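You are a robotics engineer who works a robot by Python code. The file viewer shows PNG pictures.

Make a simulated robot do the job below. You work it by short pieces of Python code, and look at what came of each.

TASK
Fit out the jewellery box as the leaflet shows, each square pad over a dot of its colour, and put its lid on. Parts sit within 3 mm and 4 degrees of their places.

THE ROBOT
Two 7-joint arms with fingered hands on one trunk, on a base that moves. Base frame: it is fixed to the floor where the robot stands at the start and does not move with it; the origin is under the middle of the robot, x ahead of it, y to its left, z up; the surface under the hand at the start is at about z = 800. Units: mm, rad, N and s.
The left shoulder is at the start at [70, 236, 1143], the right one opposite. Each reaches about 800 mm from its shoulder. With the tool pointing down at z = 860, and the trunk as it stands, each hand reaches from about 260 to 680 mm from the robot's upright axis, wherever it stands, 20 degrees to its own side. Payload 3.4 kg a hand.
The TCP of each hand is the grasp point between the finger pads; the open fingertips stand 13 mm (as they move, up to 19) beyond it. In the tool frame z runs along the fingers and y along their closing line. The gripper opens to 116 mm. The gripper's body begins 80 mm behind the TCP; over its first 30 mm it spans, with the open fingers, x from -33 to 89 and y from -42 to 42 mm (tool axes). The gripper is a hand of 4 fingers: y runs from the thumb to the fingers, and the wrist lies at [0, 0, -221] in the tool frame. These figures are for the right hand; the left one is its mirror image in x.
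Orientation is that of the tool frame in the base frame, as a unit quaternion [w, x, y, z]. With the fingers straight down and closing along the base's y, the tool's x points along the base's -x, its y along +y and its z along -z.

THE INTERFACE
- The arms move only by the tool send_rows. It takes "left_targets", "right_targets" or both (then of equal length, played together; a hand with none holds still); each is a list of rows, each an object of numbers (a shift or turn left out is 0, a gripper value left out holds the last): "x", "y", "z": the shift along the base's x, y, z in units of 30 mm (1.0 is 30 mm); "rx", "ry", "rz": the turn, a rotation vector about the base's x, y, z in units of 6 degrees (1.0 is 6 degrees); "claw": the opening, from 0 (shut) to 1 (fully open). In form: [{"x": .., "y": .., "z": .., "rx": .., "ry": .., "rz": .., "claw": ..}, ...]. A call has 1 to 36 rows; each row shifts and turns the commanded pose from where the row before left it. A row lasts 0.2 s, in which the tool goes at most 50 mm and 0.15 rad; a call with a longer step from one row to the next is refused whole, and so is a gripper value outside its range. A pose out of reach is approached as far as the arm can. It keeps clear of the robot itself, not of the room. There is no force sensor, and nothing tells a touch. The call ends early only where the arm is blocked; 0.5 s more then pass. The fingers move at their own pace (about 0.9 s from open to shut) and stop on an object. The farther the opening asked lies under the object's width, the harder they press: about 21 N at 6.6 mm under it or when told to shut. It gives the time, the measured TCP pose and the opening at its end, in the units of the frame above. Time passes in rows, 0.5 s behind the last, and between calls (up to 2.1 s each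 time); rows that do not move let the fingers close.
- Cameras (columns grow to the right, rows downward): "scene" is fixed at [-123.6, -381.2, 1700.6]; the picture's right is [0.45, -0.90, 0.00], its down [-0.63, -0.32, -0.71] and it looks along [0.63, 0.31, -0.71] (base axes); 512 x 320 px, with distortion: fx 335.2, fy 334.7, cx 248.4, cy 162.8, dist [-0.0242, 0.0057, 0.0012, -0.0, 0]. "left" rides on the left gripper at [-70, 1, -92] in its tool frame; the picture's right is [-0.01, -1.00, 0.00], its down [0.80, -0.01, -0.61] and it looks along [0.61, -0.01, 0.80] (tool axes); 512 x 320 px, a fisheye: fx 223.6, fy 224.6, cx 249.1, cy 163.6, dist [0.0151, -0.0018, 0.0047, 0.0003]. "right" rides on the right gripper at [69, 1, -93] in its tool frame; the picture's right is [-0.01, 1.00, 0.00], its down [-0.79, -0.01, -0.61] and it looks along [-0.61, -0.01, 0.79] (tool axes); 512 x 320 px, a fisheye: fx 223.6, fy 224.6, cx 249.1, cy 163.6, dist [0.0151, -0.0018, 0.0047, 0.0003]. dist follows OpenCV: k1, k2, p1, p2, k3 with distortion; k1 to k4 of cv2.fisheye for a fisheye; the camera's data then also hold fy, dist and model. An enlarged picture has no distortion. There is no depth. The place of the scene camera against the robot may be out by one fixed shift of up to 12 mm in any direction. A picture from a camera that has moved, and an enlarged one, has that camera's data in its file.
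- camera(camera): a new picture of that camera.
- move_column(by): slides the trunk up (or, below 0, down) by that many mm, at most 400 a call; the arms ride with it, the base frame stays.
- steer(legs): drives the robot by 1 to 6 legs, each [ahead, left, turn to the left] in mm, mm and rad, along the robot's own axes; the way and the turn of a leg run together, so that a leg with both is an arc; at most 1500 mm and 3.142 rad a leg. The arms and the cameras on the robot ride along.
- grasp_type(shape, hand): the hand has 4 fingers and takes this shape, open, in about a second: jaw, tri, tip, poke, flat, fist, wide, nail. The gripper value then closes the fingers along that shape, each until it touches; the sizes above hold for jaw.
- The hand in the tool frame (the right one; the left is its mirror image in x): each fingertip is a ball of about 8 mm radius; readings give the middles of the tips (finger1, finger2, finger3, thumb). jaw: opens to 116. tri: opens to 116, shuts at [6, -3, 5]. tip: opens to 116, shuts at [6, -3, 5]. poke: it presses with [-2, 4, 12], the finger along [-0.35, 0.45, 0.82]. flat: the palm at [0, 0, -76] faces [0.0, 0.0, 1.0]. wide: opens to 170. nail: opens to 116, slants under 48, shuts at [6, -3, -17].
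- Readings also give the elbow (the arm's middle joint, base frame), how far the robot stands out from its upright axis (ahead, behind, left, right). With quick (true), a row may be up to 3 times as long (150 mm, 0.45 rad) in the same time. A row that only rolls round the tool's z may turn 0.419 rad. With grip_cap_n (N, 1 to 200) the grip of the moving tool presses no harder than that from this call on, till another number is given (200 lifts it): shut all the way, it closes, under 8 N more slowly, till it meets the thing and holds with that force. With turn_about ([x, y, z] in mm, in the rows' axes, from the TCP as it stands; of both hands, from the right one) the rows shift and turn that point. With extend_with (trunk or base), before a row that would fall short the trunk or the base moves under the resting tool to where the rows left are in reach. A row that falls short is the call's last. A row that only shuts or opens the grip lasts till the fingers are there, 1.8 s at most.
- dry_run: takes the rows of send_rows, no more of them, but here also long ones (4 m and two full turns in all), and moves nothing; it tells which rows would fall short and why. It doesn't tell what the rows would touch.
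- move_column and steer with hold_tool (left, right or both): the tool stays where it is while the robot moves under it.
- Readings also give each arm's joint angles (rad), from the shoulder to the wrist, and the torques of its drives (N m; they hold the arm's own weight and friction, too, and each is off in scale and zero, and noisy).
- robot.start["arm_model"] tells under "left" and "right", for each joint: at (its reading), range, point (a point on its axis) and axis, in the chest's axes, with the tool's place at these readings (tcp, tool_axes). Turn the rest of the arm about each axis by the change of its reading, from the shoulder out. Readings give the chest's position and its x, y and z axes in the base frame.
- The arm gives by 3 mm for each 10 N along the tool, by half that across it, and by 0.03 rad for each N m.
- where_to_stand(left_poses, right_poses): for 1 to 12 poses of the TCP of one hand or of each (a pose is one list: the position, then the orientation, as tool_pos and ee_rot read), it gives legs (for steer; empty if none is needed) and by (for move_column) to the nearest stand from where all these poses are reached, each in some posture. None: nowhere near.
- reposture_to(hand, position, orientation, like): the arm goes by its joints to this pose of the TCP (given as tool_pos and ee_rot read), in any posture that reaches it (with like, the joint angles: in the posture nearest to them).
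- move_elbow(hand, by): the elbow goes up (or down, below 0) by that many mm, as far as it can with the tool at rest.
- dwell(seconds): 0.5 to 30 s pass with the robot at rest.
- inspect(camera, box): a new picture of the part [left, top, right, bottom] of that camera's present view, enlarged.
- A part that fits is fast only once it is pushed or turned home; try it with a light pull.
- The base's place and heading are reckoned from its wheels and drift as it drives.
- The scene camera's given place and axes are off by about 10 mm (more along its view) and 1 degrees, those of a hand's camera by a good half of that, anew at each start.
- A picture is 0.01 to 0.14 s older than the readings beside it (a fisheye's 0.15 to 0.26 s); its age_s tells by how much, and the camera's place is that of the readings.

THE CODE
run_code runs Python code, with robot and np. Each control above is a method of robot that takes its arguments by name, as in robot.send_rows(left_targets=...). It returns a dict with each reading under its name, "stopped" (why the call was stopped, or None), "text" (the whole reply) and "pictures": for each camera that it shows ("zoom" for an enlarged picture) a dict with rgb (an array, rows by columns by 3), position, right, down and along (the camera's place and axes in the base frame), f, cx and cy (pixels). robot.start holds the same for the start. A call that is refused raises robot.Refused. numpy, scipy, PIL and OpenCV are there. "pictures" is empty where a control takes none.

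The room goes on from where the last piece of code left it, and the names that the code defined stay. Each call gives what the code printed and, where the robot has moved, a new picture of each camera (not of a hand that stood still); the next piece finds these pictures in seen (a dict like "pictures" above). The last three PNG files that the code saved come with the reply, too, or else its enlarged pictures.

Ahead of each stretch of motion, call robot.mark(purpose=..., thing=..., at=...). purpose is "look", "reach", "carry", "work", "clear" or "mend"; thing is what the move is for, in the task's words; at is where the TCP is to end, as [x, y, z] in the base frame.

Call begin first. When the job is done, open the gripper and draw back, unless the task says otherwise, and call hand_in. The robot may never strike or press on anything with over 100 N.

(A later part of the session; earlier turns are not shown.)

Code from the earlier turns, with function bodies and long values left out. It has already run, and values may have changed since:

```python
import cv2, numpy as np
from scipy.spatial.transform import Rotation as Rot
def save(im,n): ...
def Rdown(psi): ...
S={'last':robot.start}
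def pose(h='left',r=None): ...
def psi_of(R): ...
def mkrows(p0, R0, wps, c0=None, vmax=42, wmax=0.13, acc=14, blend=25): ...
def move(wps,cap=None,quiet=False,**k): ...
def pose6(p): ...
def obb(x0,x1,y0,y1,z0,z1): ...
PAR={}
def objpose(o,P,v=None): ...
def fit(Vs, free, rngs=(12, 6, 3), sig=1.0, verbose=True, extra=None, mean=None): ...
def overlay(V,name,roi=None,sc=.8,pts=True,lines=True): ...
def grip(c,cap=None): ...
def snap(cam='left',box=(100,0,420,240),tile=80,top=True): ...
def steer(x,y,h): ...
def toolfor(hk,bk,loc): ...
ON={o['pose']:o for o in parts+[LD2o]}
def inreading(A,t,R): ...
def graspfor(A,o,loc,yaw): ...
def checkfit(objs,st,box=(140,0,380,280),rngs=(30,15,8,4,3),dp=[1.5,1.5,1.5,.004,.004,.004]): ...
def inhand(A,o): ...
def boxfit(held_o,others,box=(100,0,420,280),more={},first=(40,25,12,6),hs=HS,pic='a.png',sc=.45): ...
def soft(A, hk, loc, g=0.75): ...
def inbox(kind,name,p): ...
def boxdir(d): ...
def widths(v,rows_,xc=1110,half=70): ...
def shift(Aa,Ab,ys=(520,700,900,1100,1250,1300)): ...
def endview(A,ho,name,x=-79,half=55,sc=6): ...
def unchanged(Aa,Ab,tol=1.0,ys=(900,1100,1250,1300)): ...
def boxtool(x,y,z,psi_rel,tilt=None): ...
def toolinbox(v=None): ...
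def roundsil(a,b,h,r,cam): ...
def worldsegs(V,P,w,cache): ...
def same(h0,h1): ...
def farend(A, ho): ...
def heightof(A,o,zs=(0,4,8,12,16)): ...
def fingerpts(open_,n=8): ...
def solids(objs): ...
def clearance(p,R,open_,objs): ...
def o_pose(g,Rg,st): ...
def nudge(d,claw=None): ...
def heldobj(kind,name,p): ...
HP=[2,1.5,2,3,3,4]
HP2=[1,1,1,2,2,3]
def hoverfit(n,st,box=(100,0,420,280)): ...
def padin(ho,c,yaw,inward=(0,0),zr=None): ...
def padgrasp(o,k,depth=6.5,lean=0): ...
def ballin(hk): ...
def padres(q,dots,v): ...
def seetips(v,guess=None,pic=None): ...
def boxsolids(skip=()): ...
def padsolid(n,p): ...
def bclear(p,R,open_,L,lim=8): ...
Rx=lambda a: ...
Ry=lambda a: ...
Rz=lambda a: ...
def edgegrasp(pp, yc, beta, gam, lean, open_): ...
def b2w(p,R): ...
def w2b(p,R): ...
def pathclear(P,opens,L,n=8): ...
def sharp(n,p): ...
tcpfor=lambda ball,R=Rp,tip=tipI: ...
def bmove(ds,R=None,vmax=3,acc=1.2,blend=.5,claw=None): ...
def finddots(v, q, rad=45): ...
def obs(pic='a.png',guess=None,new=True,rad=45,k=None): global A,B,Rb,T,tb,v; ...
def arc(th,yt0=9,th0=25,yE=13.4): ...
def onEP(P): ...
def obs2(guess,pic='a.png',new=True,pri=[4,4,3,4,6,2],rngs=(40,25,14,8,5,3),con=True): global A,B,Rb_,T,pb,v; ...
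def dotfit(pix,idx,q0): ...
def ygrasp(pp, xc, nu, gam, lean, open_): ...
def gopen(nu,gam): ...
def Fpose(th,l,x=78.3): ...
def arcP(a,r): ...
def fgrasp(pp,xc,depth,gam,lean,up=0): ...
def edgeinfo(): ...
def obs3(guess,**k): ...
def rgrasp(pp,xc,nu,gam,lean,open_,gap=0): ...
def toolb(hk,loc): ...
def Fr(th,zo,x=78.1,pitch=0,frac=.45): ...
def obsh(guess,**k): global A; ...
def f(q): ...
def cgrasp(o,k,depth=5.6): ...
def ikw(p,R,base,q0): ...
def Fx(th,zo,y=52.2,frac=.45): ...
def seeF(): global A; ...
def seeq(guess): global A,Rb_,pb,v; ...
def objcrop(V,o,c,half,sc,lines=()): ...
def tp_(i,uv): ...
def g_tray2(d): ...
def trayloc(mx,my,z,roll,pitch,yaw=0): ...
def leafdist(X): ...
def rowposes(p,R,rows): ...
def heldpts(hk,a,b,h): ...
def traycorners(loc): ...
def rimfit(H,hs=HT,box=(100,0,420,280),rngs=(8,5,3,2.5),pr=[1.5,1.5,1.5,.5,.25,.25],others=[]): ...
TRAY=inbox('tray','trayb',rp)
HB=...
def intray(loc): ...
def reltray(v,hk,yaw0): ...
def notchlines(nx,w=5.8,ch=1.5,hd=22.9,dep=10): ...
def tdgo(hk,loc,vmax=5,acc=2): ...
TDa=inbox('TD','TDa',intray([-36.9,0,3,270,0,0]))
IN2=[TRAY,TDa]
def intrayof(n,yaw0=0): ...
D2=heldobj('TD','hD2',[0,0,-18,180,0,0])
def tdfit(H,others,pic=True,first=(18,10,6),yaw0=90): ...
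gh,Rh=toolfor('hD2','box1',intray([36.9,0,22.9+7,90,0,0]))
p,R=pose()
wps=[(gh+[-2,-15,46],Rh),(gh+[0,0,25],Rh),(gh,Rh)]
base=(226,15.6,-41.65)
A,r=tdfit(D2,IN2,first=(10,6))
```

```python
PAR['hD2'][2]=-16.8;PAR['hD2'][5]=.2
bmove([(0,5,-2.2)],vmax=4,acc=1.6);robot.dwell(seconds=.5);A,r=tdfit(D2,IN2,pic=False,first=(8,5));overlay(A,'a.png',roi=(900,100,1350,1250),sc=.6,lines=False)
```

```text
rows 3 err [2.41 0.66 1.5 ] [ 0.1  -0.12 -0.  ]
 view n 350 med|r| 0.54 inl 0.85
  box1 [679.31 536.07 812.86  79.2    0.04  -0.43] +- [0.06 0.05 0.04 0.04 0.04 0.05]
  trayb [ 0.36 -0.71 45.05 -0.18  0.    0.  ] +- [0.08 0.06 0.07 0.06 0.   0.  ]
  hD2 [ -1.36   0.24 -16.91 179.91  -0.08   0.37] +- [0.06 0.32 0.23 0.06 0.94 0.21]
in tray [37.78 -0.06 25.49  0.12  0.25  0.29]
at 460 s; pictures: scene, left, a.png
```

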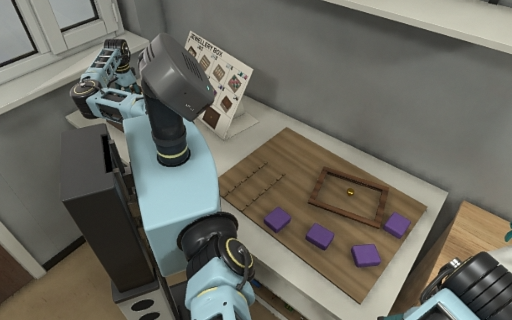

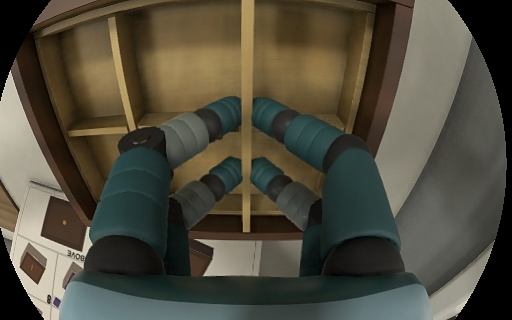

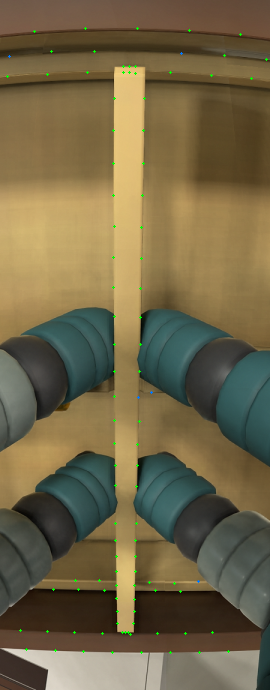

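```python
bmove([(-.9,0,-1.2),(-.9,0,-7.6)],vmax=3,acc=1.2,blend=.3);robot.dwell(seconds=.5);HD=[1.5,1,.6,1.5,1.,.4];A,r=tdfit(D2,IN2,pic=False,first=(8,5));overlay(A,'a.png',roi=(900,100,1350,1250),sc=.7,lines=False)
```

```text
rows 5 err [-1.73 -0.02  0.1 ] [0. 0. 0.]
 view n 356 med|r| 0.48 inl 0.88
  box1 [677.44 535.47 812.13  79.16   0.09  -0.37] +- [0.05 0.05 0.04 0.05 0.04 0.04]
  trayb [ 0.47 -0.6  45.08 -0.16  0.    0.  ] +- [0.08 0.05 0.07 0.06 0.   0.  ]
  hD2 [ -1.17   0.49 -16.91 179.68  -0.01   0.62] +- [0.05 0.32 0.33 0.06 0.94 0.31]
in tray [37.5  -0.33 18.74 -0.1   0.26  0.58]
at 462 s; pictures: scene, left, a.png
```

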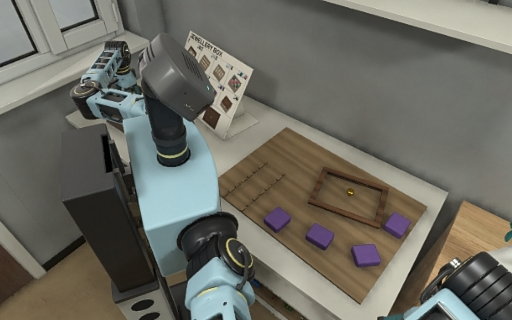

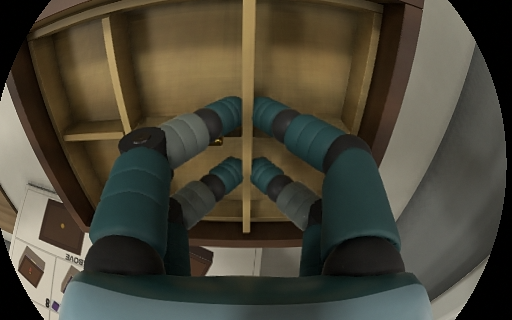

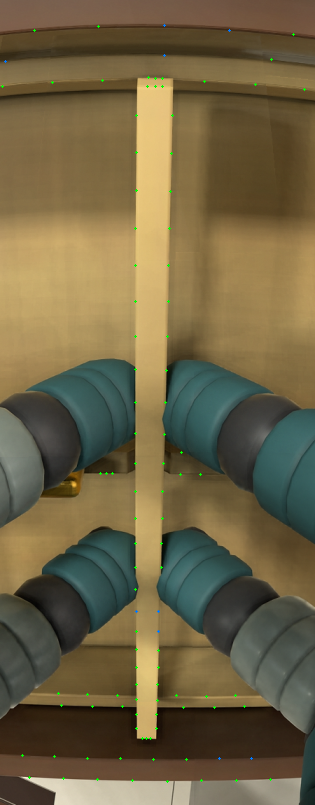

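```python
robot.mark(purpose='work',thing='second tray divider',at=[float(x) for x in pose()[0]-[0,0,16.5]])
bmove([(-.55,.3,-1.5),(-.55,.3,-16.8)],vmax=4,acc=1.4,blend=.5);robot.dwell(seconds=.5)
HD=[1.5,1,1,1.5,1.,.4];A,r=tdfit(D2,IN2,first=(10,5))
```

```text
rows 7 err [ 1.3  -0.32  1.1 ] [-0.01 -0.11  0.11]
 view n 346 med|r| 0.54 inl 0.89
  box1 [678.52 535.25 812.82  79.38   0.11  -0.3 ] +- [0.05 0.05 0.04 0.04 0.03 0.04]
  trayb [ 0.29 -0.7  44.87 -0.17  0.    0.  ] +- [0.07 0.05 0.06 0.05 0.   0.  ]
  hD2 [ -1.13   0.57 -16.56 179.66   0.02   0.84] +- [0.06 0.32 0.37 0.06 0.94 0.34]
in tray [36.99 -0.38  2.95 -0.22  0.2   0.94]
at 464 s; pictures: scene, left, a.png
```

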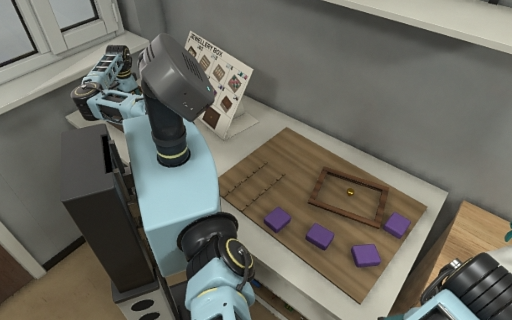

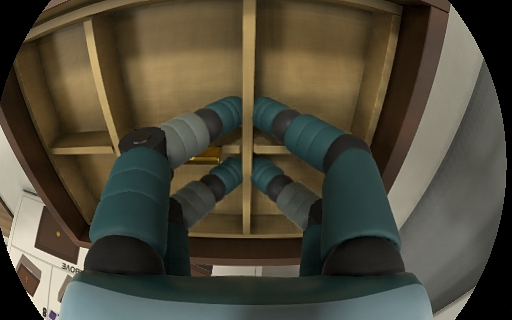

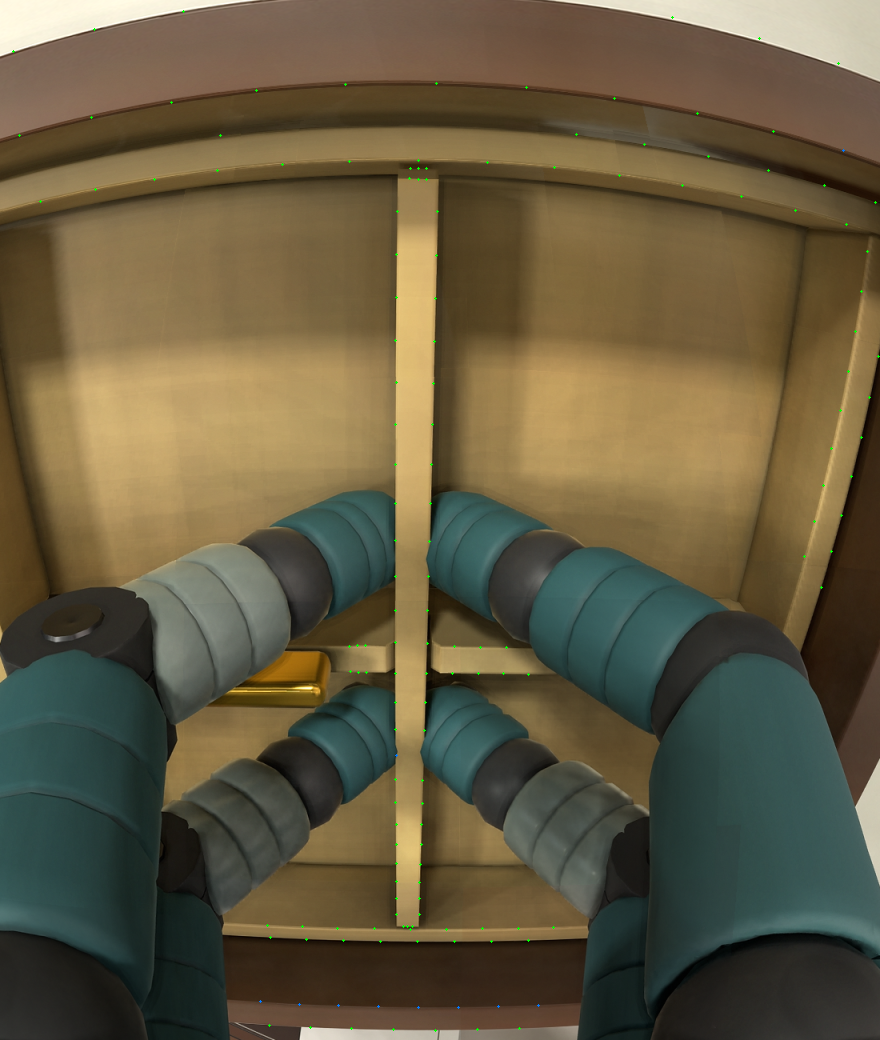

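```python
bmove([(0,0,-1.0)],vmax=1.5,acc=1)
robot.mark(purpose='clear',thing='second tray divider',at=[690,572,940])
grip(20/116);robot.dwell(seconds=.6)
p,R=pose();move([(p+[0,0,64],R,24/116)],vmax=25,acc=7,quiet=True);robot.dwell(seconds=.5)
TDb=inbox('TD','TDb',intray([36.9,0,3,90,0,0]));IN2=[TRAY,TDa,TDb]
A=boxfit(None,IN2,more={'trayb':[.5,.5,.3,.3,0,0],'TDa':[1,1,1.5,1.5,1,1],'TDb':[1,1,1.5,1.5,1,1]},first=(14,8,5),sc=.7)
print(intrayof('TDa',270),intrayof('TDb',90));VB_td=A
```

```text
rows 1 err [0.  0.  0.8] [0. 0. 0.]
grip 20.8 [[-19.1, 17.6, 5.3], [18.4, 17.9, 4.2], [18.3, -18.3, 3.9], [-18.9, -17.9, 3.5]] [687.6 570.9 874. ]
rows 6 err [-0.6 -1.7  2.4] [0. 0. 0.]
 view n 418 med|r| 0.37 inl 0.92
  box1 [677.66 534.38 813.    79.17  -0.1   -0.15] +- [0.1  0.06 0.07 0.05 0.07 0.09]
  trayb [ 0.   -0.93 44.96  0.04  0.    0.  ] +- [0.09 0.07 0.1  0.06 0.   0.  ]
  TDa [-36.93  -0.98  49.11 -89.94  -0.24  -0.08] +- [0.2  0.12 0.41 0.18 0.45 0.37]
  TDb [36.81 -1.15 48.64 89.8  -0.2   0.43] +- [0.32 0.16 0.8  0.09 0.88 0.74]
[-36.93  -0.02   4.15   0.02  -0.24  -0.08] [36.8  -0.25  3.68 -0.24 -0.2   0.43]
at 468 s; pictures: scene, left, a.png
```

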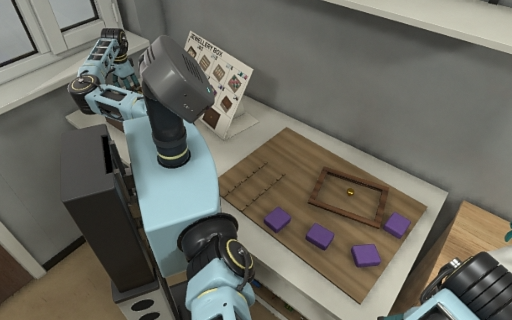

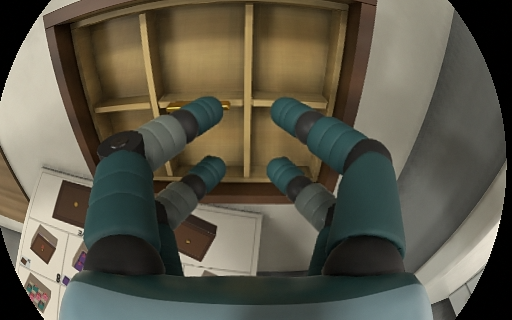

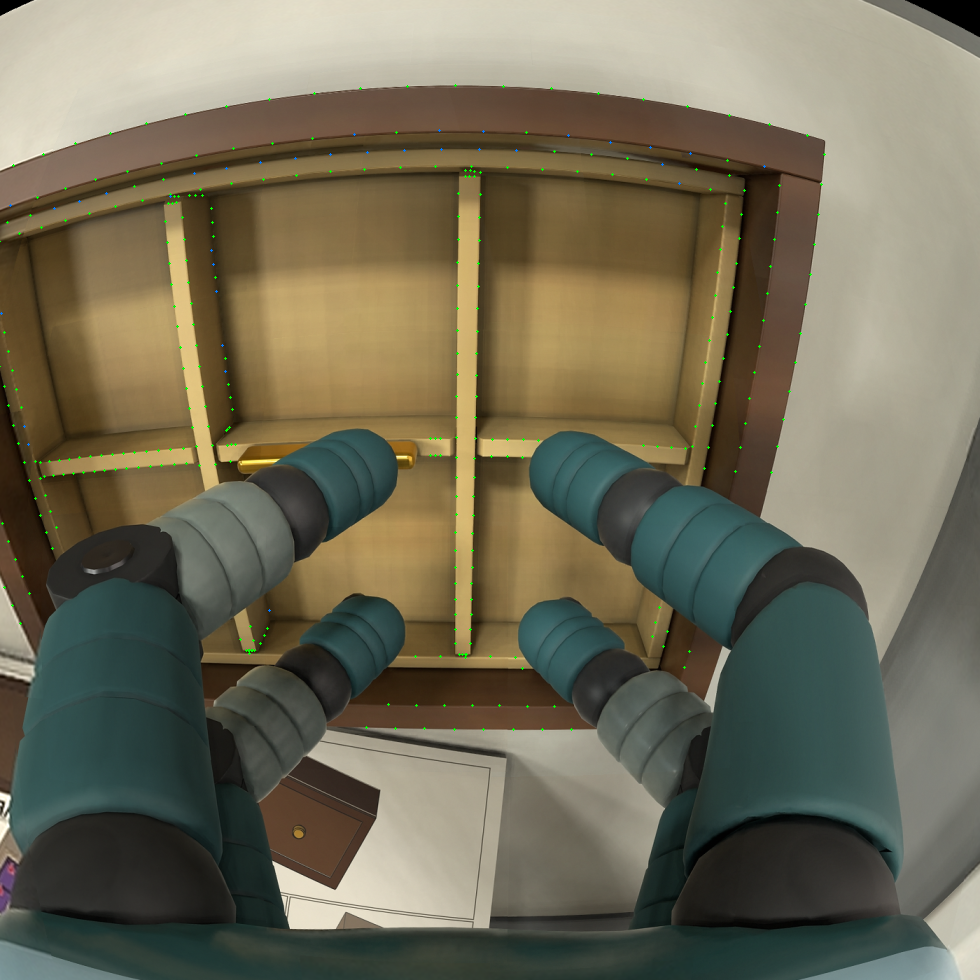

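```python
for n in ('TDa','TDb'): PAR[n][2]=PAR['trayb'][2]+3.4;PAR[n][4:]=0
def trypath(wps,X=None,**k):
    p,R=pose();rows=mkrows(p,R,wps,c0=S['claw'],**k);tx=robot.dry_run(left_targets=rows[:36])['text'].split('\n')[0][:250];print(len(rows),tx)
    X=HB if X is None else np.r_[X,HB];RP=rowposes(p,R,rows);print('leaf',min(round(leafdist(X@R_.T+p_).min()) for p_,R_ in RP));return RP
t,R=objpose(ON['c1'],PAR);g,Rg=o_pose(t+[0,0,29],Rdown(160.1),'st9');print(t,g,psi_of(Rg))
wps=[((715,400,945),Rdown(312)),((712,220,945),Rdown(268),45/116),((692,10,935),Rdown(220),70/116),((570,-120,905),Rdown(180)),(g+[0,0,50],Rg,78/116)]
RP=trypath(wps,wmax=.14)
print(HP,HP2)
```

```text
[ 475.26 -180.29  809.57] [ 478.35 -178.69  838.57] 161.11578429209322
26 every row is in reach
leaf 46
[2, 1.5, 2, 3, 3, 4] [1, 1, 1, 2, 2, 3]
at 468 s; pictures: scene
```

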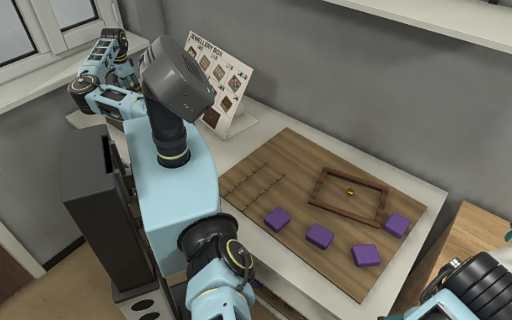

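```python
wps=[((715,400,945),Rdown(312)),((708,220,945),Rdown(268)),((692,10,935),Rdown(220),30/116),((570,-120,905),Rdown(180),70/116),(g+[0,0,50],Rg,78/116)]
robot.mark(purpose='reach',thing='first purple cushion',at=[float(x) for x in g])
move(wps,wmax=.14);robot.dwell(seconds=.5)
A=checkfit(list(ON.values()),'st9',box=(100,0,420,280),rngs=(40,25,12,6,3),dp=[3,3,1.5,.003,.003,.006])
fit([A],{'c1':[2,2,0,3],A['dp']:[1,1,1.,.003,.003,.004]},rngs=(8,5,3));print(inhand(A,ON['c1']))
overlay(A,'a.png',roi=(450,0,1850,1400),sc=.7,lines=False)
```

```text
rows 26 err [-0.25  1.49 -0.47] [ 0.13  0.09 -0.12]
left pos [ 478.1 -177.2  888.1] psi 161.00 tilt [-0.09  0.13] grip 78.4 stopped None
  q [1.559, 0.429, -1.674, 2.129, -1.635, 1.485, 0.524] elbow [687.4, 43.7, 1141.0] base [226.0, 15.7, -0.727] chest z 1143.5 t 474.5
 view n 107 med|r| 0.55 inl 0.97
  dp_109 [-1.1   1.41  0.34 -0.08 -0.02 -0.04] +- [0.2  0.09 0.17 0.05 0.16 0.03]
 view n 107 med|r| 0.41 inl 0.97
  c1 [ 474.56 -180.31  805.3   -19.9 ] +- [0.25 0.15 0.   0.21]
  dp_109 [-1.79  1.37  0.34 -0.08 -0.04  0.17] +- [0.31 0.16 0.19 0.05 0.16 0.08]
[ -2.28   2.35 -78.86 179.95  -0.03  -0.06]
at 475 s; pictures: scene, left, a.png
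```

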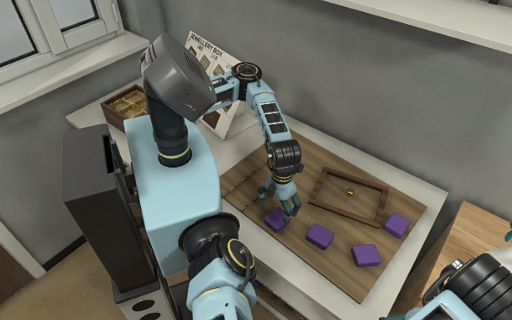

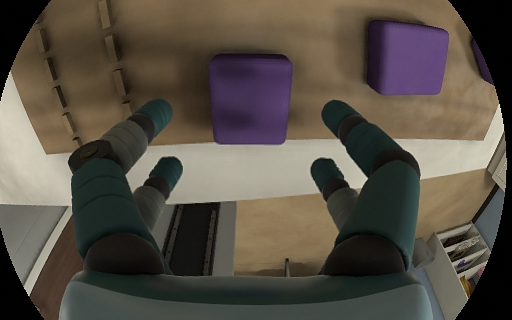

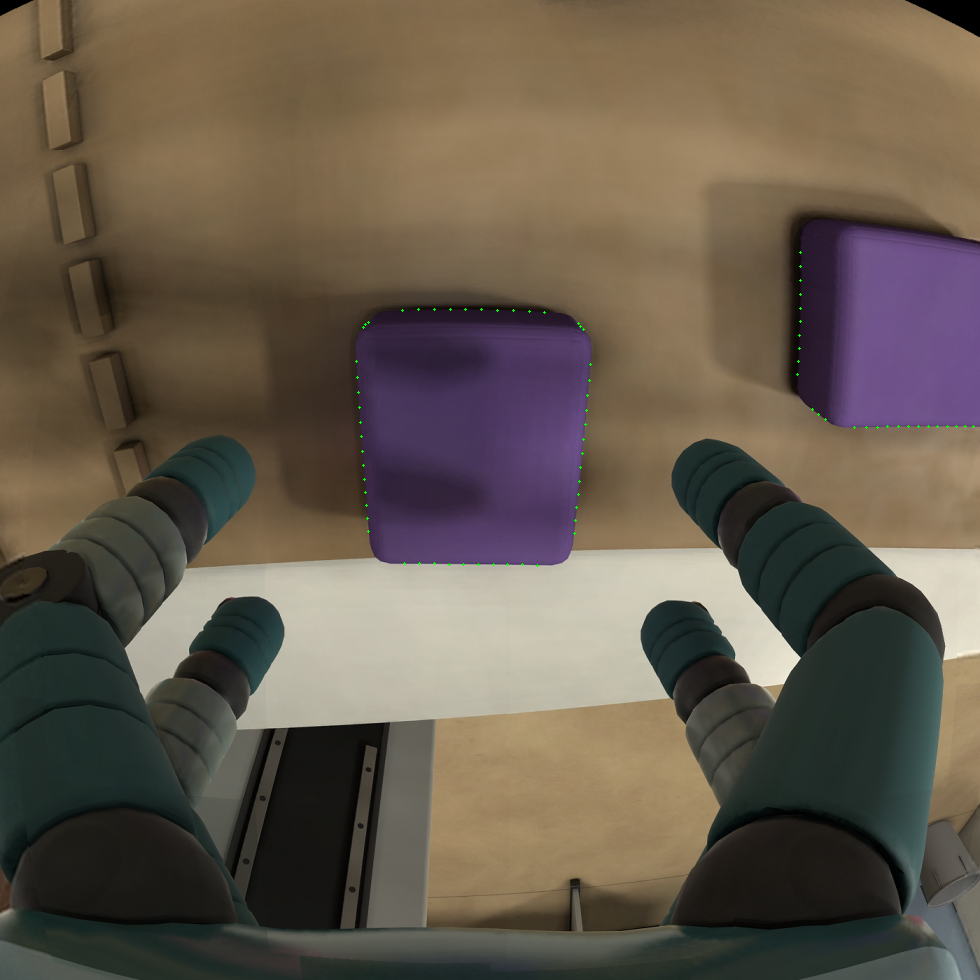

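```python
print(pose()[0], S['claw']*116, list(ON))
VC1=A
A2=checkfit(list(ON.values()),'st9',box=(100,0,512,280),rngs=(8,5,3),dp=[3,3,1.5,.003,.003,.006])
fit([A2],{'c1':[2,2,0,3],'c2':[2,2,0,3],'cushd':[1,1,1,1],A2['dp']:[1,1,1.,.003,.003,.004]},rngs=(5,3));print(inhand(A2,ON['c1']))
im1,_=objcrop(A2,ON['c1'],[0,0,20],(200,210),2.2);im2,_=objcrop(A2,ON['c2'],[0,0,20],(200,210),2.2)
save(np.clip(np.hstack([im1,im2]).astype(float)*1.6,0,255).astype(np.uint8),'a.png')
```

```text
[ 478.1 -177.2  888.1] 78.0 ['lid1', 'c1', 'c2', 'c3', 'c4']
 view n 75 med|r| 0.39 inl 0.93
  dp_110 [-0.21  0.57  0.69  0.22 -0.01  0.06] +- [0.27 0.11 0.22 0.06 0.16 0.05]
 view n 83 med|r| 0.14 inl 0.89
  c1 [ 473.88 -180.03  805.3   -19.95] +- [0.72 0.8  0.   0.25]
  c2 [ 475.57 -318.19  805.3    79.22] +- [0.52 0.49 0.   0.43]
  cushd [70.03 58.69 28.68  6.96] +- [0.69 0.33 0.53 0.69]
  dp_110 [-0.24  0.55  0.71  0.27 -0.01  0.04] +- [0.69 0.77 0.62 0.12 0.16 0.15]
[  -0.04    2.48  -79.23 -179.97   -0.35   -0.21]
at 475 s; pictures: a.png
```

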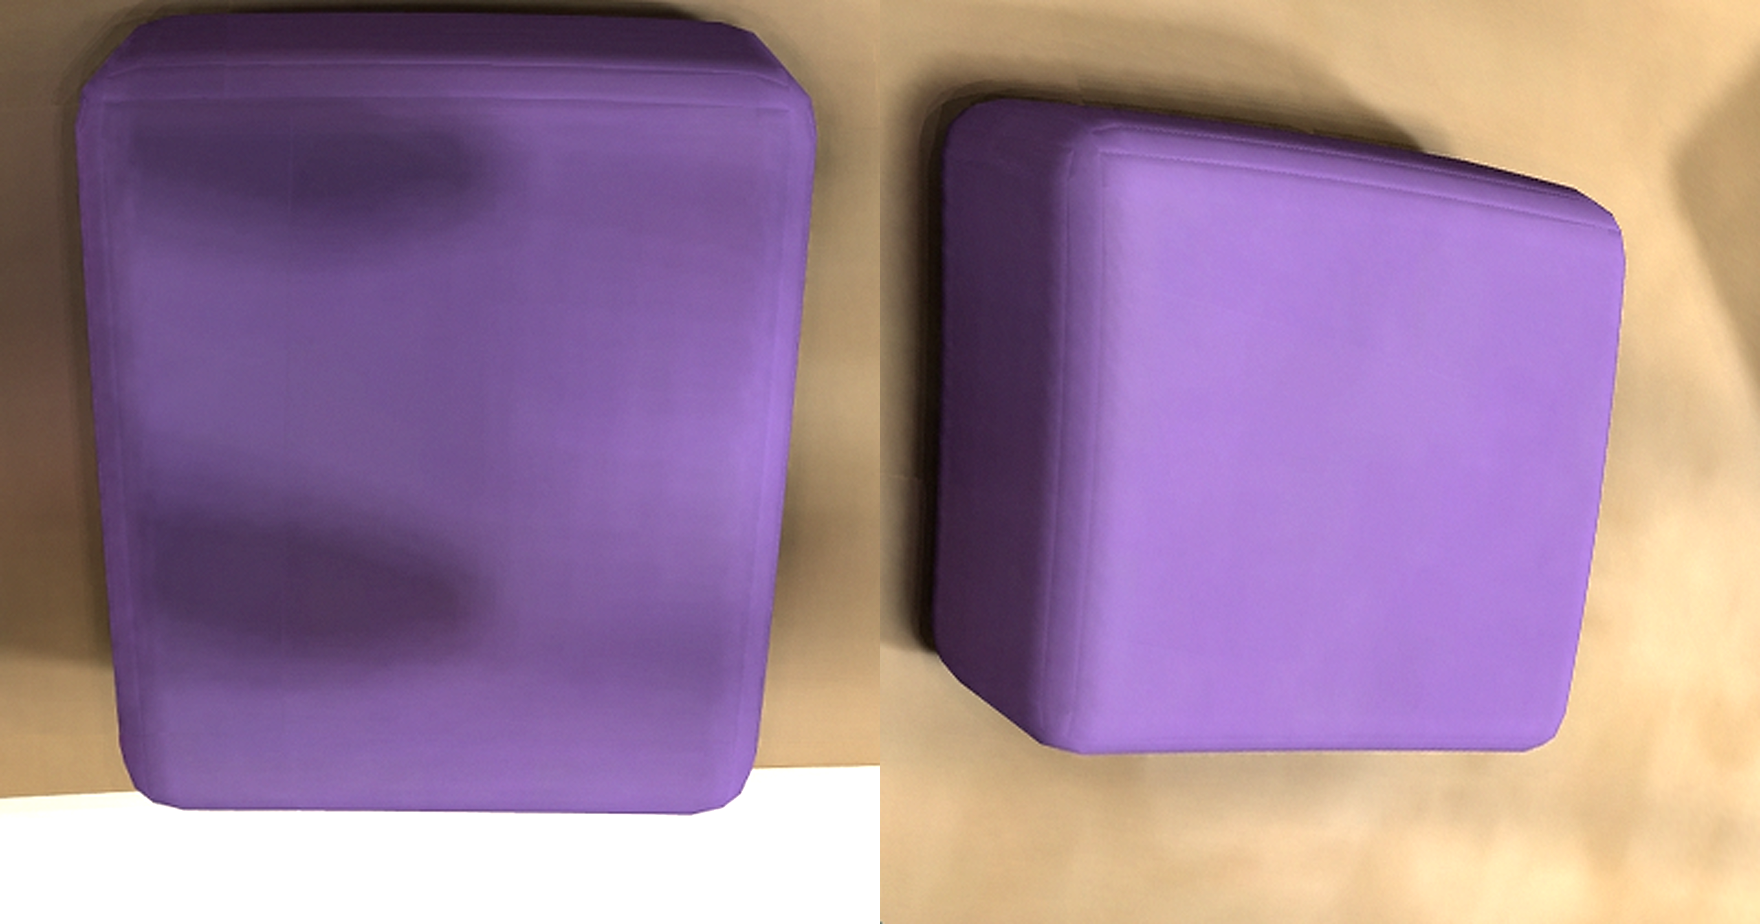

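```python
overlay(A2,'a.png',roi=(900,380,1400,880),sc=1.6)
print(np.abs(A2['v']['rgb'][380:880,900:1400].astype(int)-VC1['v']['rgb'][380:880,900:1400]).mean(),A2['v']['tp'],VC1['v']['tp'])
save(np.hstack([VC1['v']['rgb'][380:880,900:1400],A2['v']['rgb'][380:880,900:1400]]),'b.png')
```

```text
1.238188 [ 478.1 -177.2  888.1] [ 478.1 -177.2  888.1]
at 475 s; pictures: a.png, b.png
```

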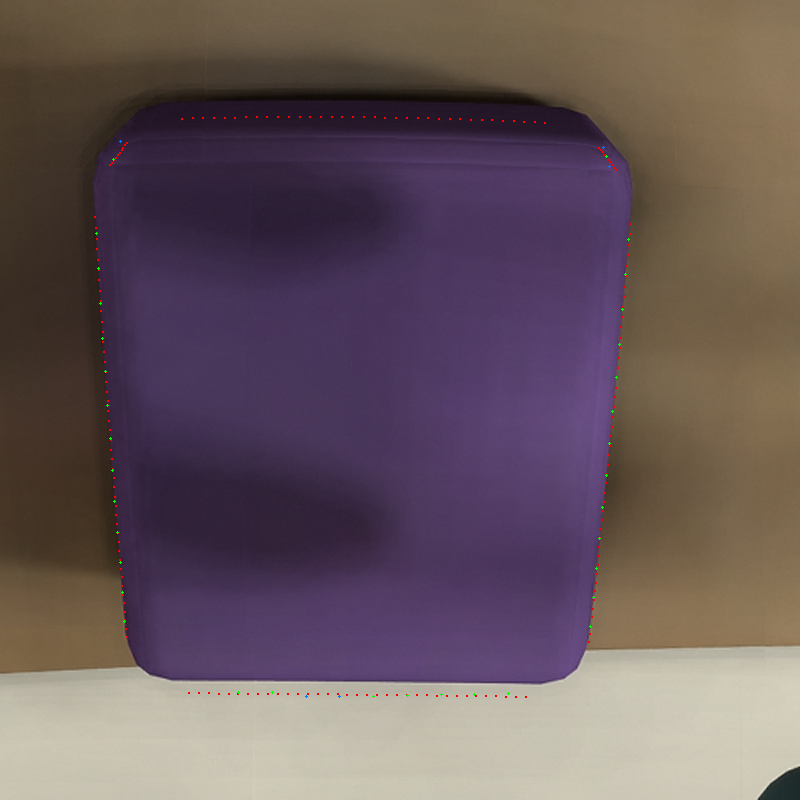

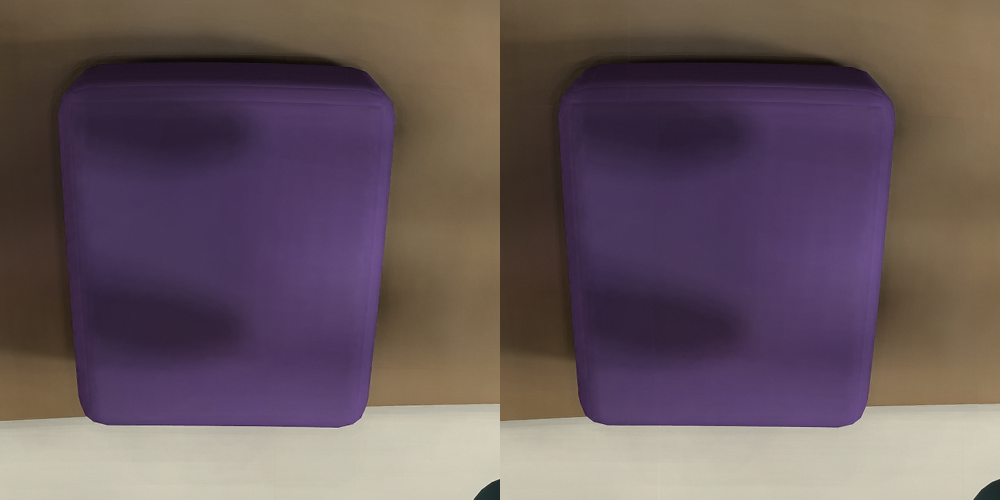

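```python
PAR['cushd']=np.array([69.85,58.79,29.18,7.28]);PAR['c1']=np.array([474.56,-180.31,805.3,-19.9]);PAR[A2['dp']]=PAR[VC1['dp']].copy()
fit([A2],{'c1':[2,2,0,3],'c2':[2,2,0,3],'cushd':[.7,.7,.7,.7],A2['dp']:[1,1,1.,.003,.003,.004]},rngs=(14,8,5,3));ih=inhand(A2,ON['c1']);print(ih)
assert abs(ih[0]+2.28)<.8
g,Rg=graspfor(A2,ON['c1'],[0,0,28.8],180);print(g,psi_of(Rg),clearance(*[inreading(A2,*objpose(ON['c1'],PAR))[0]+[0,0,28.8],Rg],74,[ON['c2']]))
move([(g+[0,0,15],Rg,74/116),(g,Rg,72/116)],vmax=18,acc=6,blend=8,quiet=True);robot.dwell(seconds=.5)
A=checkfit(list(ON.values()),'st9',box=(100,0,420,280),rngs=(40,25,12,6,3),dp=[3,3,1.5,.003,.003,.006]);print(inhand(A,ON['c1']))
overlay(A,'a.png',roi=(450,0,1850,1400),sc=.6,lines=False)
```

```text
view n 107 med|r| 0.11 inl 1.00
  c1 [ 474.82 -179.96  805.3   -19.68] +- [0.69 0.76 0.   0.22]
  c2 [ 476.42 -317.78  805.3    79.29] +- [0.38 0.47 0.   0.31]
  cushd [69.85 58.49 28.49  6.51] +- [0.38 0.26 0.32 0.35]
  dp_110 [-1.43  1.5   0.3   0.09 -0.08  0.31] +- [0.68 0.75 0.54 0.09 0.16 0.14]
[  -2.13    2.42  -78.83 -179.97   -0.2    -0.08]
[ 479.24 -179.96  838.07] 161.03212925794267 {}
rows 5 err [ 1.76 -0.84 -1.67] [-0.03 -0.07 -0.03]
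 view n 104 med|r| 0.42 inl 0.96
  dp_111 [-2.11  1.42  0.64  0.12 -0.01  0.2 ] +- [0.06 0.05 0.1  0.05 0.14 0.03]
[   1.25   -0.63  -27.47 -179.86    0.     -0.01]
at 477 s; pictures: scene, left, a.png
```

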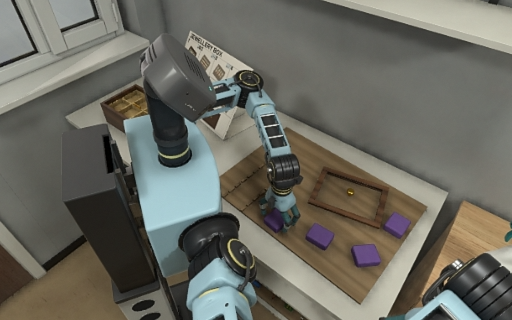

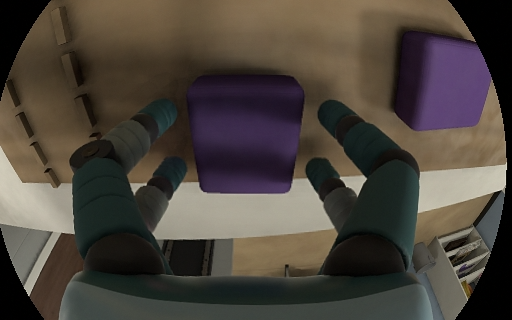

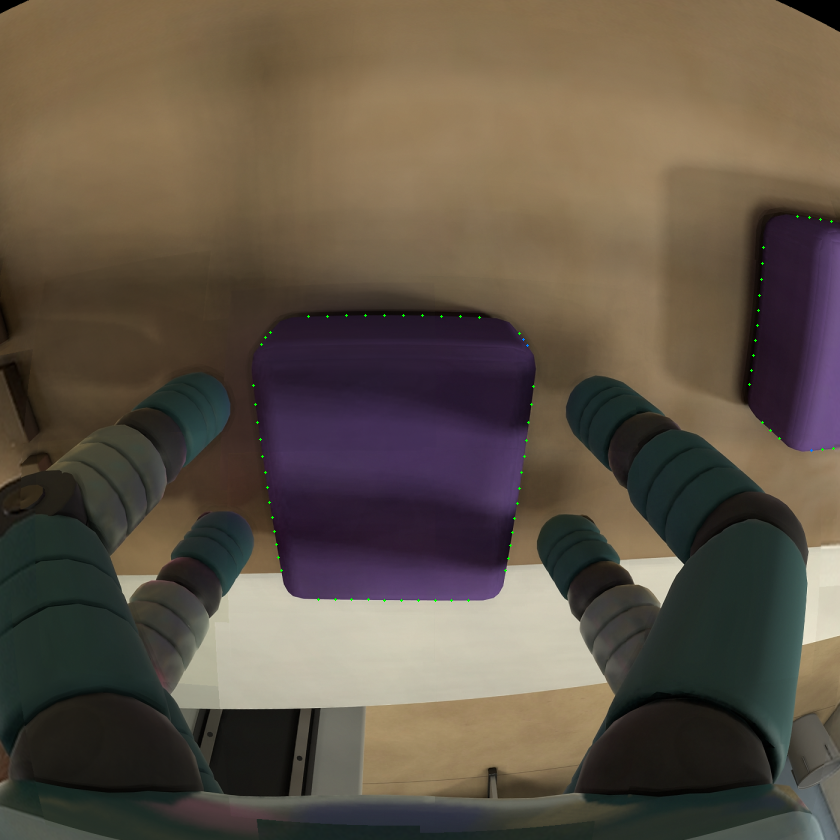

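```python
ih=inhand(A,ON['c1']);nudge([ih[0]*.8,ih[1]*.8,1.3],claw=64/116);grip(52/116,cap=12);robot.dwell(seconds=.5)
A=checkfit([dict(o,occ=True) if k=='c1' else o for k,o in ON.items()],'st9',box=(100,0,512,280),rngs=(25,12,6,3),dp=[3,3,1.5,.003,.003,.006])
C1=heldobj('cush','hC1',[0,0,-28.8,180,0,0]);Ah=dict(v=A['v'],objs=[C1]);fit([Ah],{'hC1':[2,2,2,2,.5,.5]},rngs=(25,12,6,3));overlay(Ah,'a.png',roi=(750,400,1500,1150),sc=1.1)
```

```text
rows 1 err [-2.02  0.4   1.9 ] [0. 0. 0.]
grip 53.9 [[-19.0, 35.5, 5.2], [18.6, 34.4, 4.8], [19.0, -35.3, 4.9], [-19.2, -34.9, 3.4]] [ 478.2 -179.6  839.5]
 view n 49 med|r| 0.17 inl 1.00
  dp_112 [-0.18  0.22 -1.53  0.06 -0.03  0.16] +- [0.42 0.14 0.42 0.14 0.16 0.17]
 view n 45 med|r| 0.24 inl 0.96
  hC1 [  0.52  -0.01 -28.72 180.13   0.02   0.08] +- [0.09 0.11 0.12 0.18 0.33 0.29]
at 479 s; pictures: scene, left, a.png
```

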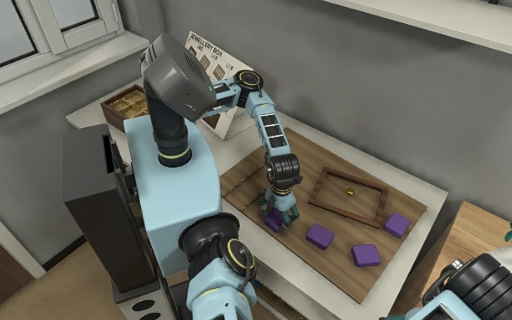

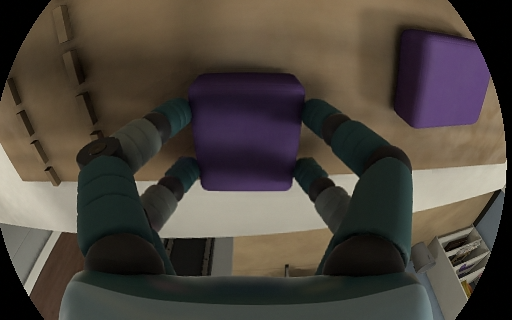

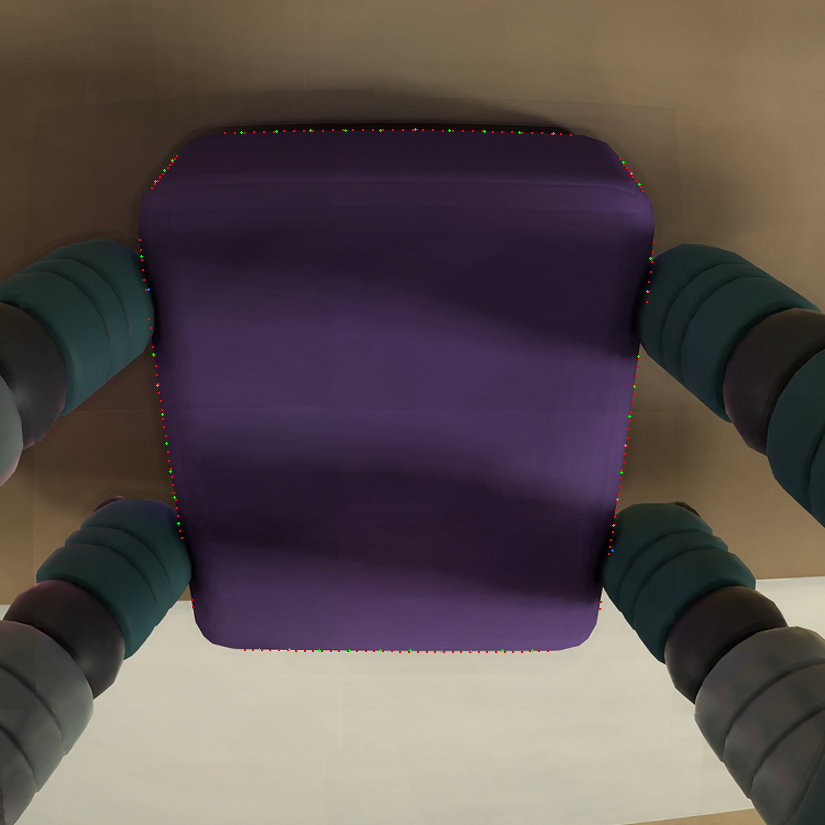

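```python
CA,CB,CH,CR=PAR['cushd']
def mat2loc(t,R):
    e=Rot.from_matrix(R).as_euler('ZYX',degrees=True);return [*t,e[0],e[2],e[1]]
def cushloc(sx,sy,th,zi,m=.5,dy=0,yaw=270):
    # inner bottom edge-centre at height zi (tray frame), m beyond touching the divider
    R=Ry(-sx*th)@Rz(yaw);k=Ry(-sx*th)@np.array([-sx*(CB/2-CR),0,CR]);xi=39.45+CR/np.cos(np.radians(th))+max(22.9-zi,0)*np.tan(np.radians(th))+m
    return mat2loc(np.array([sx*xi,sy*38.13+dy,zi])-k,R)
def rimclear(p,R,op):
    F=fingerpts(op,16);X=F[:,:3]@R.T+p;a,b,w,H=PAR['box'][:4];d=[]
    for c,h in [obb(a,a+w,-b-w,b+w,0,H),obb(-a-w,-a,-b-w,b+w,0,H),obb(-a-w,a+w,b,b+w,0,H),obb(-a-w,a+w,-b-w,-b,0,H)]:
        d.append((np.linalg.norm(np.maximum(np.abs(X-c)-h,0),axis=1)-F[:,3]).min())
    return min(d)
def cushstate(loc):
    t,R=pose6(loc);o={}
    P=np.array([(i*(CA/2-CR),j*(CB/2-CR),CR) for i in(-1,1) for j in(-1,1)])@R.T+t;P=P[np.lexsort((np.round(np.abs(P[:,1])/40),np.round(np.abs(P[:,0])/70)))]
    sx,sy=np.sign(t[:2])
    for X in P:
        inx=abs(X[0])<69.5;iny=abs(X[1])<38
        o[('in' if inx else 'out')+'x_'+('in' if iny else 'out')+'y']=np.round([abs(X[0])-CR-39.45 if inx else 99.7-abs(X[0])-CR,abs(X[1])-CR-2.47 if iny else 73.8-abs(X[1])-CR,X[2]-CR-22.9],1).tolist()
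    return o
print(np.allclose(Ry(90)@[1,0,0],[0,0,-1]),PAR['trayb'])
for th in (0,6,10,12,14):
    for zi in np.arange(35,10,-.25):
        loc=cushloc(-1,1,th,zi);p_,R_=toolb('hC1',intray(loc))
        if rimclear(p_,R_,58.2)<.4: break
    print(th,zi,cushstate(loc),[round(rimclear(p_,R_,o),1) for o in (58.2,62,66,72)])
```

```text
True [ 0.   -0.93 44.96  0.04  0.    0.  ]
0 31.75 {'outx_iny': [1.3, 0.7, 2.3], 'inx_iny': [0.5, 0.7, 2.3], 'outx_outy': [1.3, 0.7, 2.3], 'inx_outy': [0.5, 0.7, 2.3]} [np.float64(0.3), np.float64(0.3), np.float64(0.3), np.float64(0.3)]
6 25.5 {'outx_iny': [1.5, 0.7, 0.8], 'inx_iny': [0.5, 0.7, -3.9], 'outx_outy': [1.5, 0.7, 0.8], 'inx_outy': [0.5, 0.7, -3.9]} [np.float64(0.3), np.float64(0.4), np.float64(0.6), np.float64(0.9)]
10 21.25 {'outx_iny': [1.6, 0.7, -0.3], 'inx_iny': [0.9, 0.7, -8.2], 'outx_outy': [1.6, 0.7, -0.3], 'inx_outy': [0.9, 0.7, -8.2]} [np.float64(0.3), np.float64(0.3), np.float64(0.6), np.float64(1.1)]
12 19.0 {'outx_iny': [1.3, 0.7, -1.0], 'inx_iny': [1.5, 0.7, -10.4], 'outx_outy': [1.3, 0.7, -1.0], 'inx_outy': [1.5, 0.7, -10.4]} [np.float64(0.2), np.float64(0.1), np.float64(0.4), np.float64(1.0)]
14 17.0 {'outx_iny': [0.9, 0.7, -1.4], 'inx_iny': [2.2, 0.7, -12.4], 'outx_outy': [0.9, 0.7, -1.4], 'inx_outy': [2.2, 0.7, -12.4]} [np.float64(0.3), np.float64(0.1), np.float64(0.4), np.float64(1.1)]
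at 479 s; pictures: none, as the robot has not moved
```

```python
C10=ON.pop('c1');SX,SY=-1,1
gh,Rh=toolfor('hC1','box1',intray(cushloc(SX,SY,12,44,m=-7,dy=-7*SY)));print(gh,psi_of(Rh))
p,R=pose();wps=[(p+[0,0,40],R),((570,-120,920),R),((690,10,950),Rdown(165)),((705,220,957),Rdown(168)),((700,400,960),Rh),(gh+[4,-8,32],Rh),(gh,Rh)]
RP=trypath(wps,X=heldpts('hC1',70,100,29),vmax=40,acc=10,blend=20);print([np.round(w2b(p_,R_)[0]).astype(int).tolist() for p_,R_ in RP][-8:])
X=heldpts('hC1',70,59,29);print([int(((X@R_.T+p_)[:,2].min())-899) for p_,R_ in RP][-8:])
```

```text
[637.59 483.95 928.2 ] 169.0955681040275
25 left hand would fall short: row 22, 23, 24 (row 22: joint 2, 6 at its end (1 is at the shoulder); short by 4.0 mm and 0.0 rad; another posture of the arm reaches the last pose; with extend_with the robot looks for a place from which the rows are in r
leaf 56
[[-210, -66, 146], [-172, -57, 147], [-135, -48, 147], [-106, -24, 147], [-80, 5, 147], [-65, 23, 140], [-59, 28, 125], [-57, 30, 115]]
[27, 27, 26, 26, 26, 19, 4, -5]
at 479 s; pictures: scene
```

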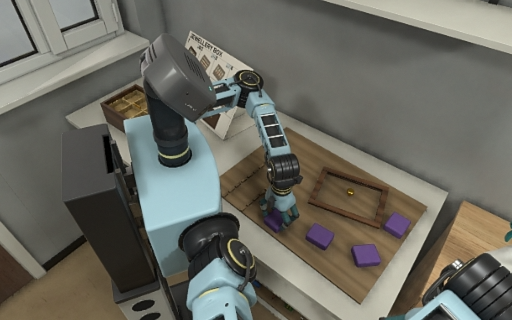

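```python
robot.mark(purpose='carry',thing='first purple cushion',at=[float(x) for x in gh-[0,0,25]])
wps=[(p+[0,0,40],R),((570,-135,920),R),((655,-80,948),Rdown(152))];RP=trypath(wps,vmax=40,acc=10,blend=20)
move(wps,vmax=40,acc=10,blend=20,quiet=True);steer(226,20,-25.5)
v=snap(box=(150,40,350,220));Ah=dict(v=v,objs=[C1]);fit([Ah],{'hC1':[1.5,1.5,1.5,1.5,1,1]},rngs=(12,6,3));overlay(Ah,'a.png',roi=(750,400,1500,1150),sc=.6)
gh,Rh=toolfor('hC1','box1',intray(cushloc(SX,SY,12,44,m=-7,dy=-7*SY)))
wps=[((680,220,957),Rdown(168)),((665,390,960),Rh),(gh+[2,-8,32],Rh),(gh,Rh)]
RP=trypath(wps,X=heldpts('hC1',70,100,29),vmax=40,acc=10,blend=20)
```

```text
10 every row is in reach
leaf 215
rows 10 err [ 2.4  0.2 -1.4] [ 0.   -0.47 -0.02]
leg [-2.37  3.6   0.28]
left pos [668.2  46.9 947. ] psi 167.83 tilt [0.35 0.08] grip 54.0 stopped None
  q [1.696, 1.091, -1.614, 2.175, -1.492, 1.593, -0.255] elbow [623.7, 348.2, 1157.7] base [224.9, 23.6, -0.444] chest z 1142.1 t 484.2
 view n 44 med|r| 0.24 inl 1.00
  hC1 [  0.22   0.04 -28.71 180.36  -0.37  -0.31] +- [0.1  0.12 0.13 0.18 0.41 0.34]
15 every row is in reach
leaf 74
at 484 s; pictures: scene, right, left, a.png
```

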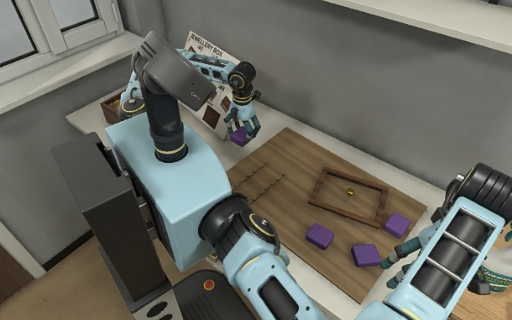

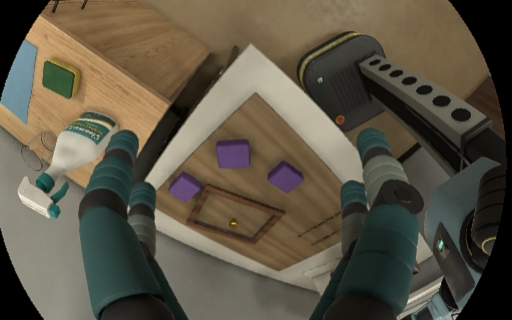

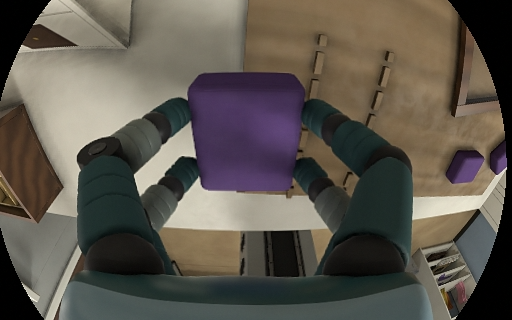

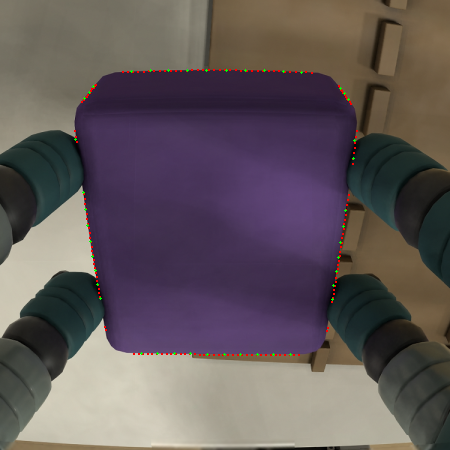

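```python
move(wps,vmax=40,acc=10,blend=20);robot.dwell(seconds=.5)
HC=[1,1,1,1,.7,.7]
def cufit(H,first=(18,10,6),pic=True,hs=None,more={}):
    A=boxfit(H,IN2,more=dict({'trayb':[.5,.5,.1,.3,0,0]},**more),hs=hs or HC,first=first,pic=None)
    if pic: overlay(A,'a.png',roi=(600,0,1700,1300),sc=.75,lines=False)
    loc=reltray(A['v'],H['pose'],0);print('in tray',loc,cushstate(loc));pb,Rb=w2b(A['v']['tp'],A['v']['tR']);print('rim clearance',rimclear(pb,Rb,58.2));return A,loc
A,loc=cufit(C1,first=(40,25,12,6))
```

```text
rows 15 err [-1.26  1.27  0.68] [ 0.16 -0.01 -0.01]
left pos [636.2 485.1 928.9] psi 168.79 tilt [ -2.34 -11.  ] grip 54.1 stopped None
  q [1.607, 2.281, -1.566, 1.77, -1.398, 1.662, -1.824] elbow [344.5, 478.4, 1136.7] base [224.8, 23.7, -0.446] chest z 1141.7 t 488.1
 view n 428 med|r| 0.40 inl 0.97
  box1 [677.55 536.27 812.73  79.43   0.05   0.1 ] +- [0.06 0.05 0.05 0.04 0.06 0.05]
  trayb [ 0.05 -0.5  44.97 -0.1   0.    0.  ] +- [0.07 0.05 0.07 0.05 0.   0.  ]
  hC1 [  0.07   0.15 -28.43 180.13   0.03   0.07] +- [0.1  0.11 0.13 0.18 0.38 0.33]
in tray [-63.88  31.94  43.2  -90.42 -11.19   0.2 ] {'outx_iny': [8.1, -5.3, 24.5], 'inx_iny': [-5.4, -5.6, 15.7], 'outx_outy': [8.5, 6.8, 24.7], 'inx_outy': [-5.9, 7.1, 15.9]}
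rim clearance 26.132592903183436
at 489 s; pictures: scene, left, a.png
```

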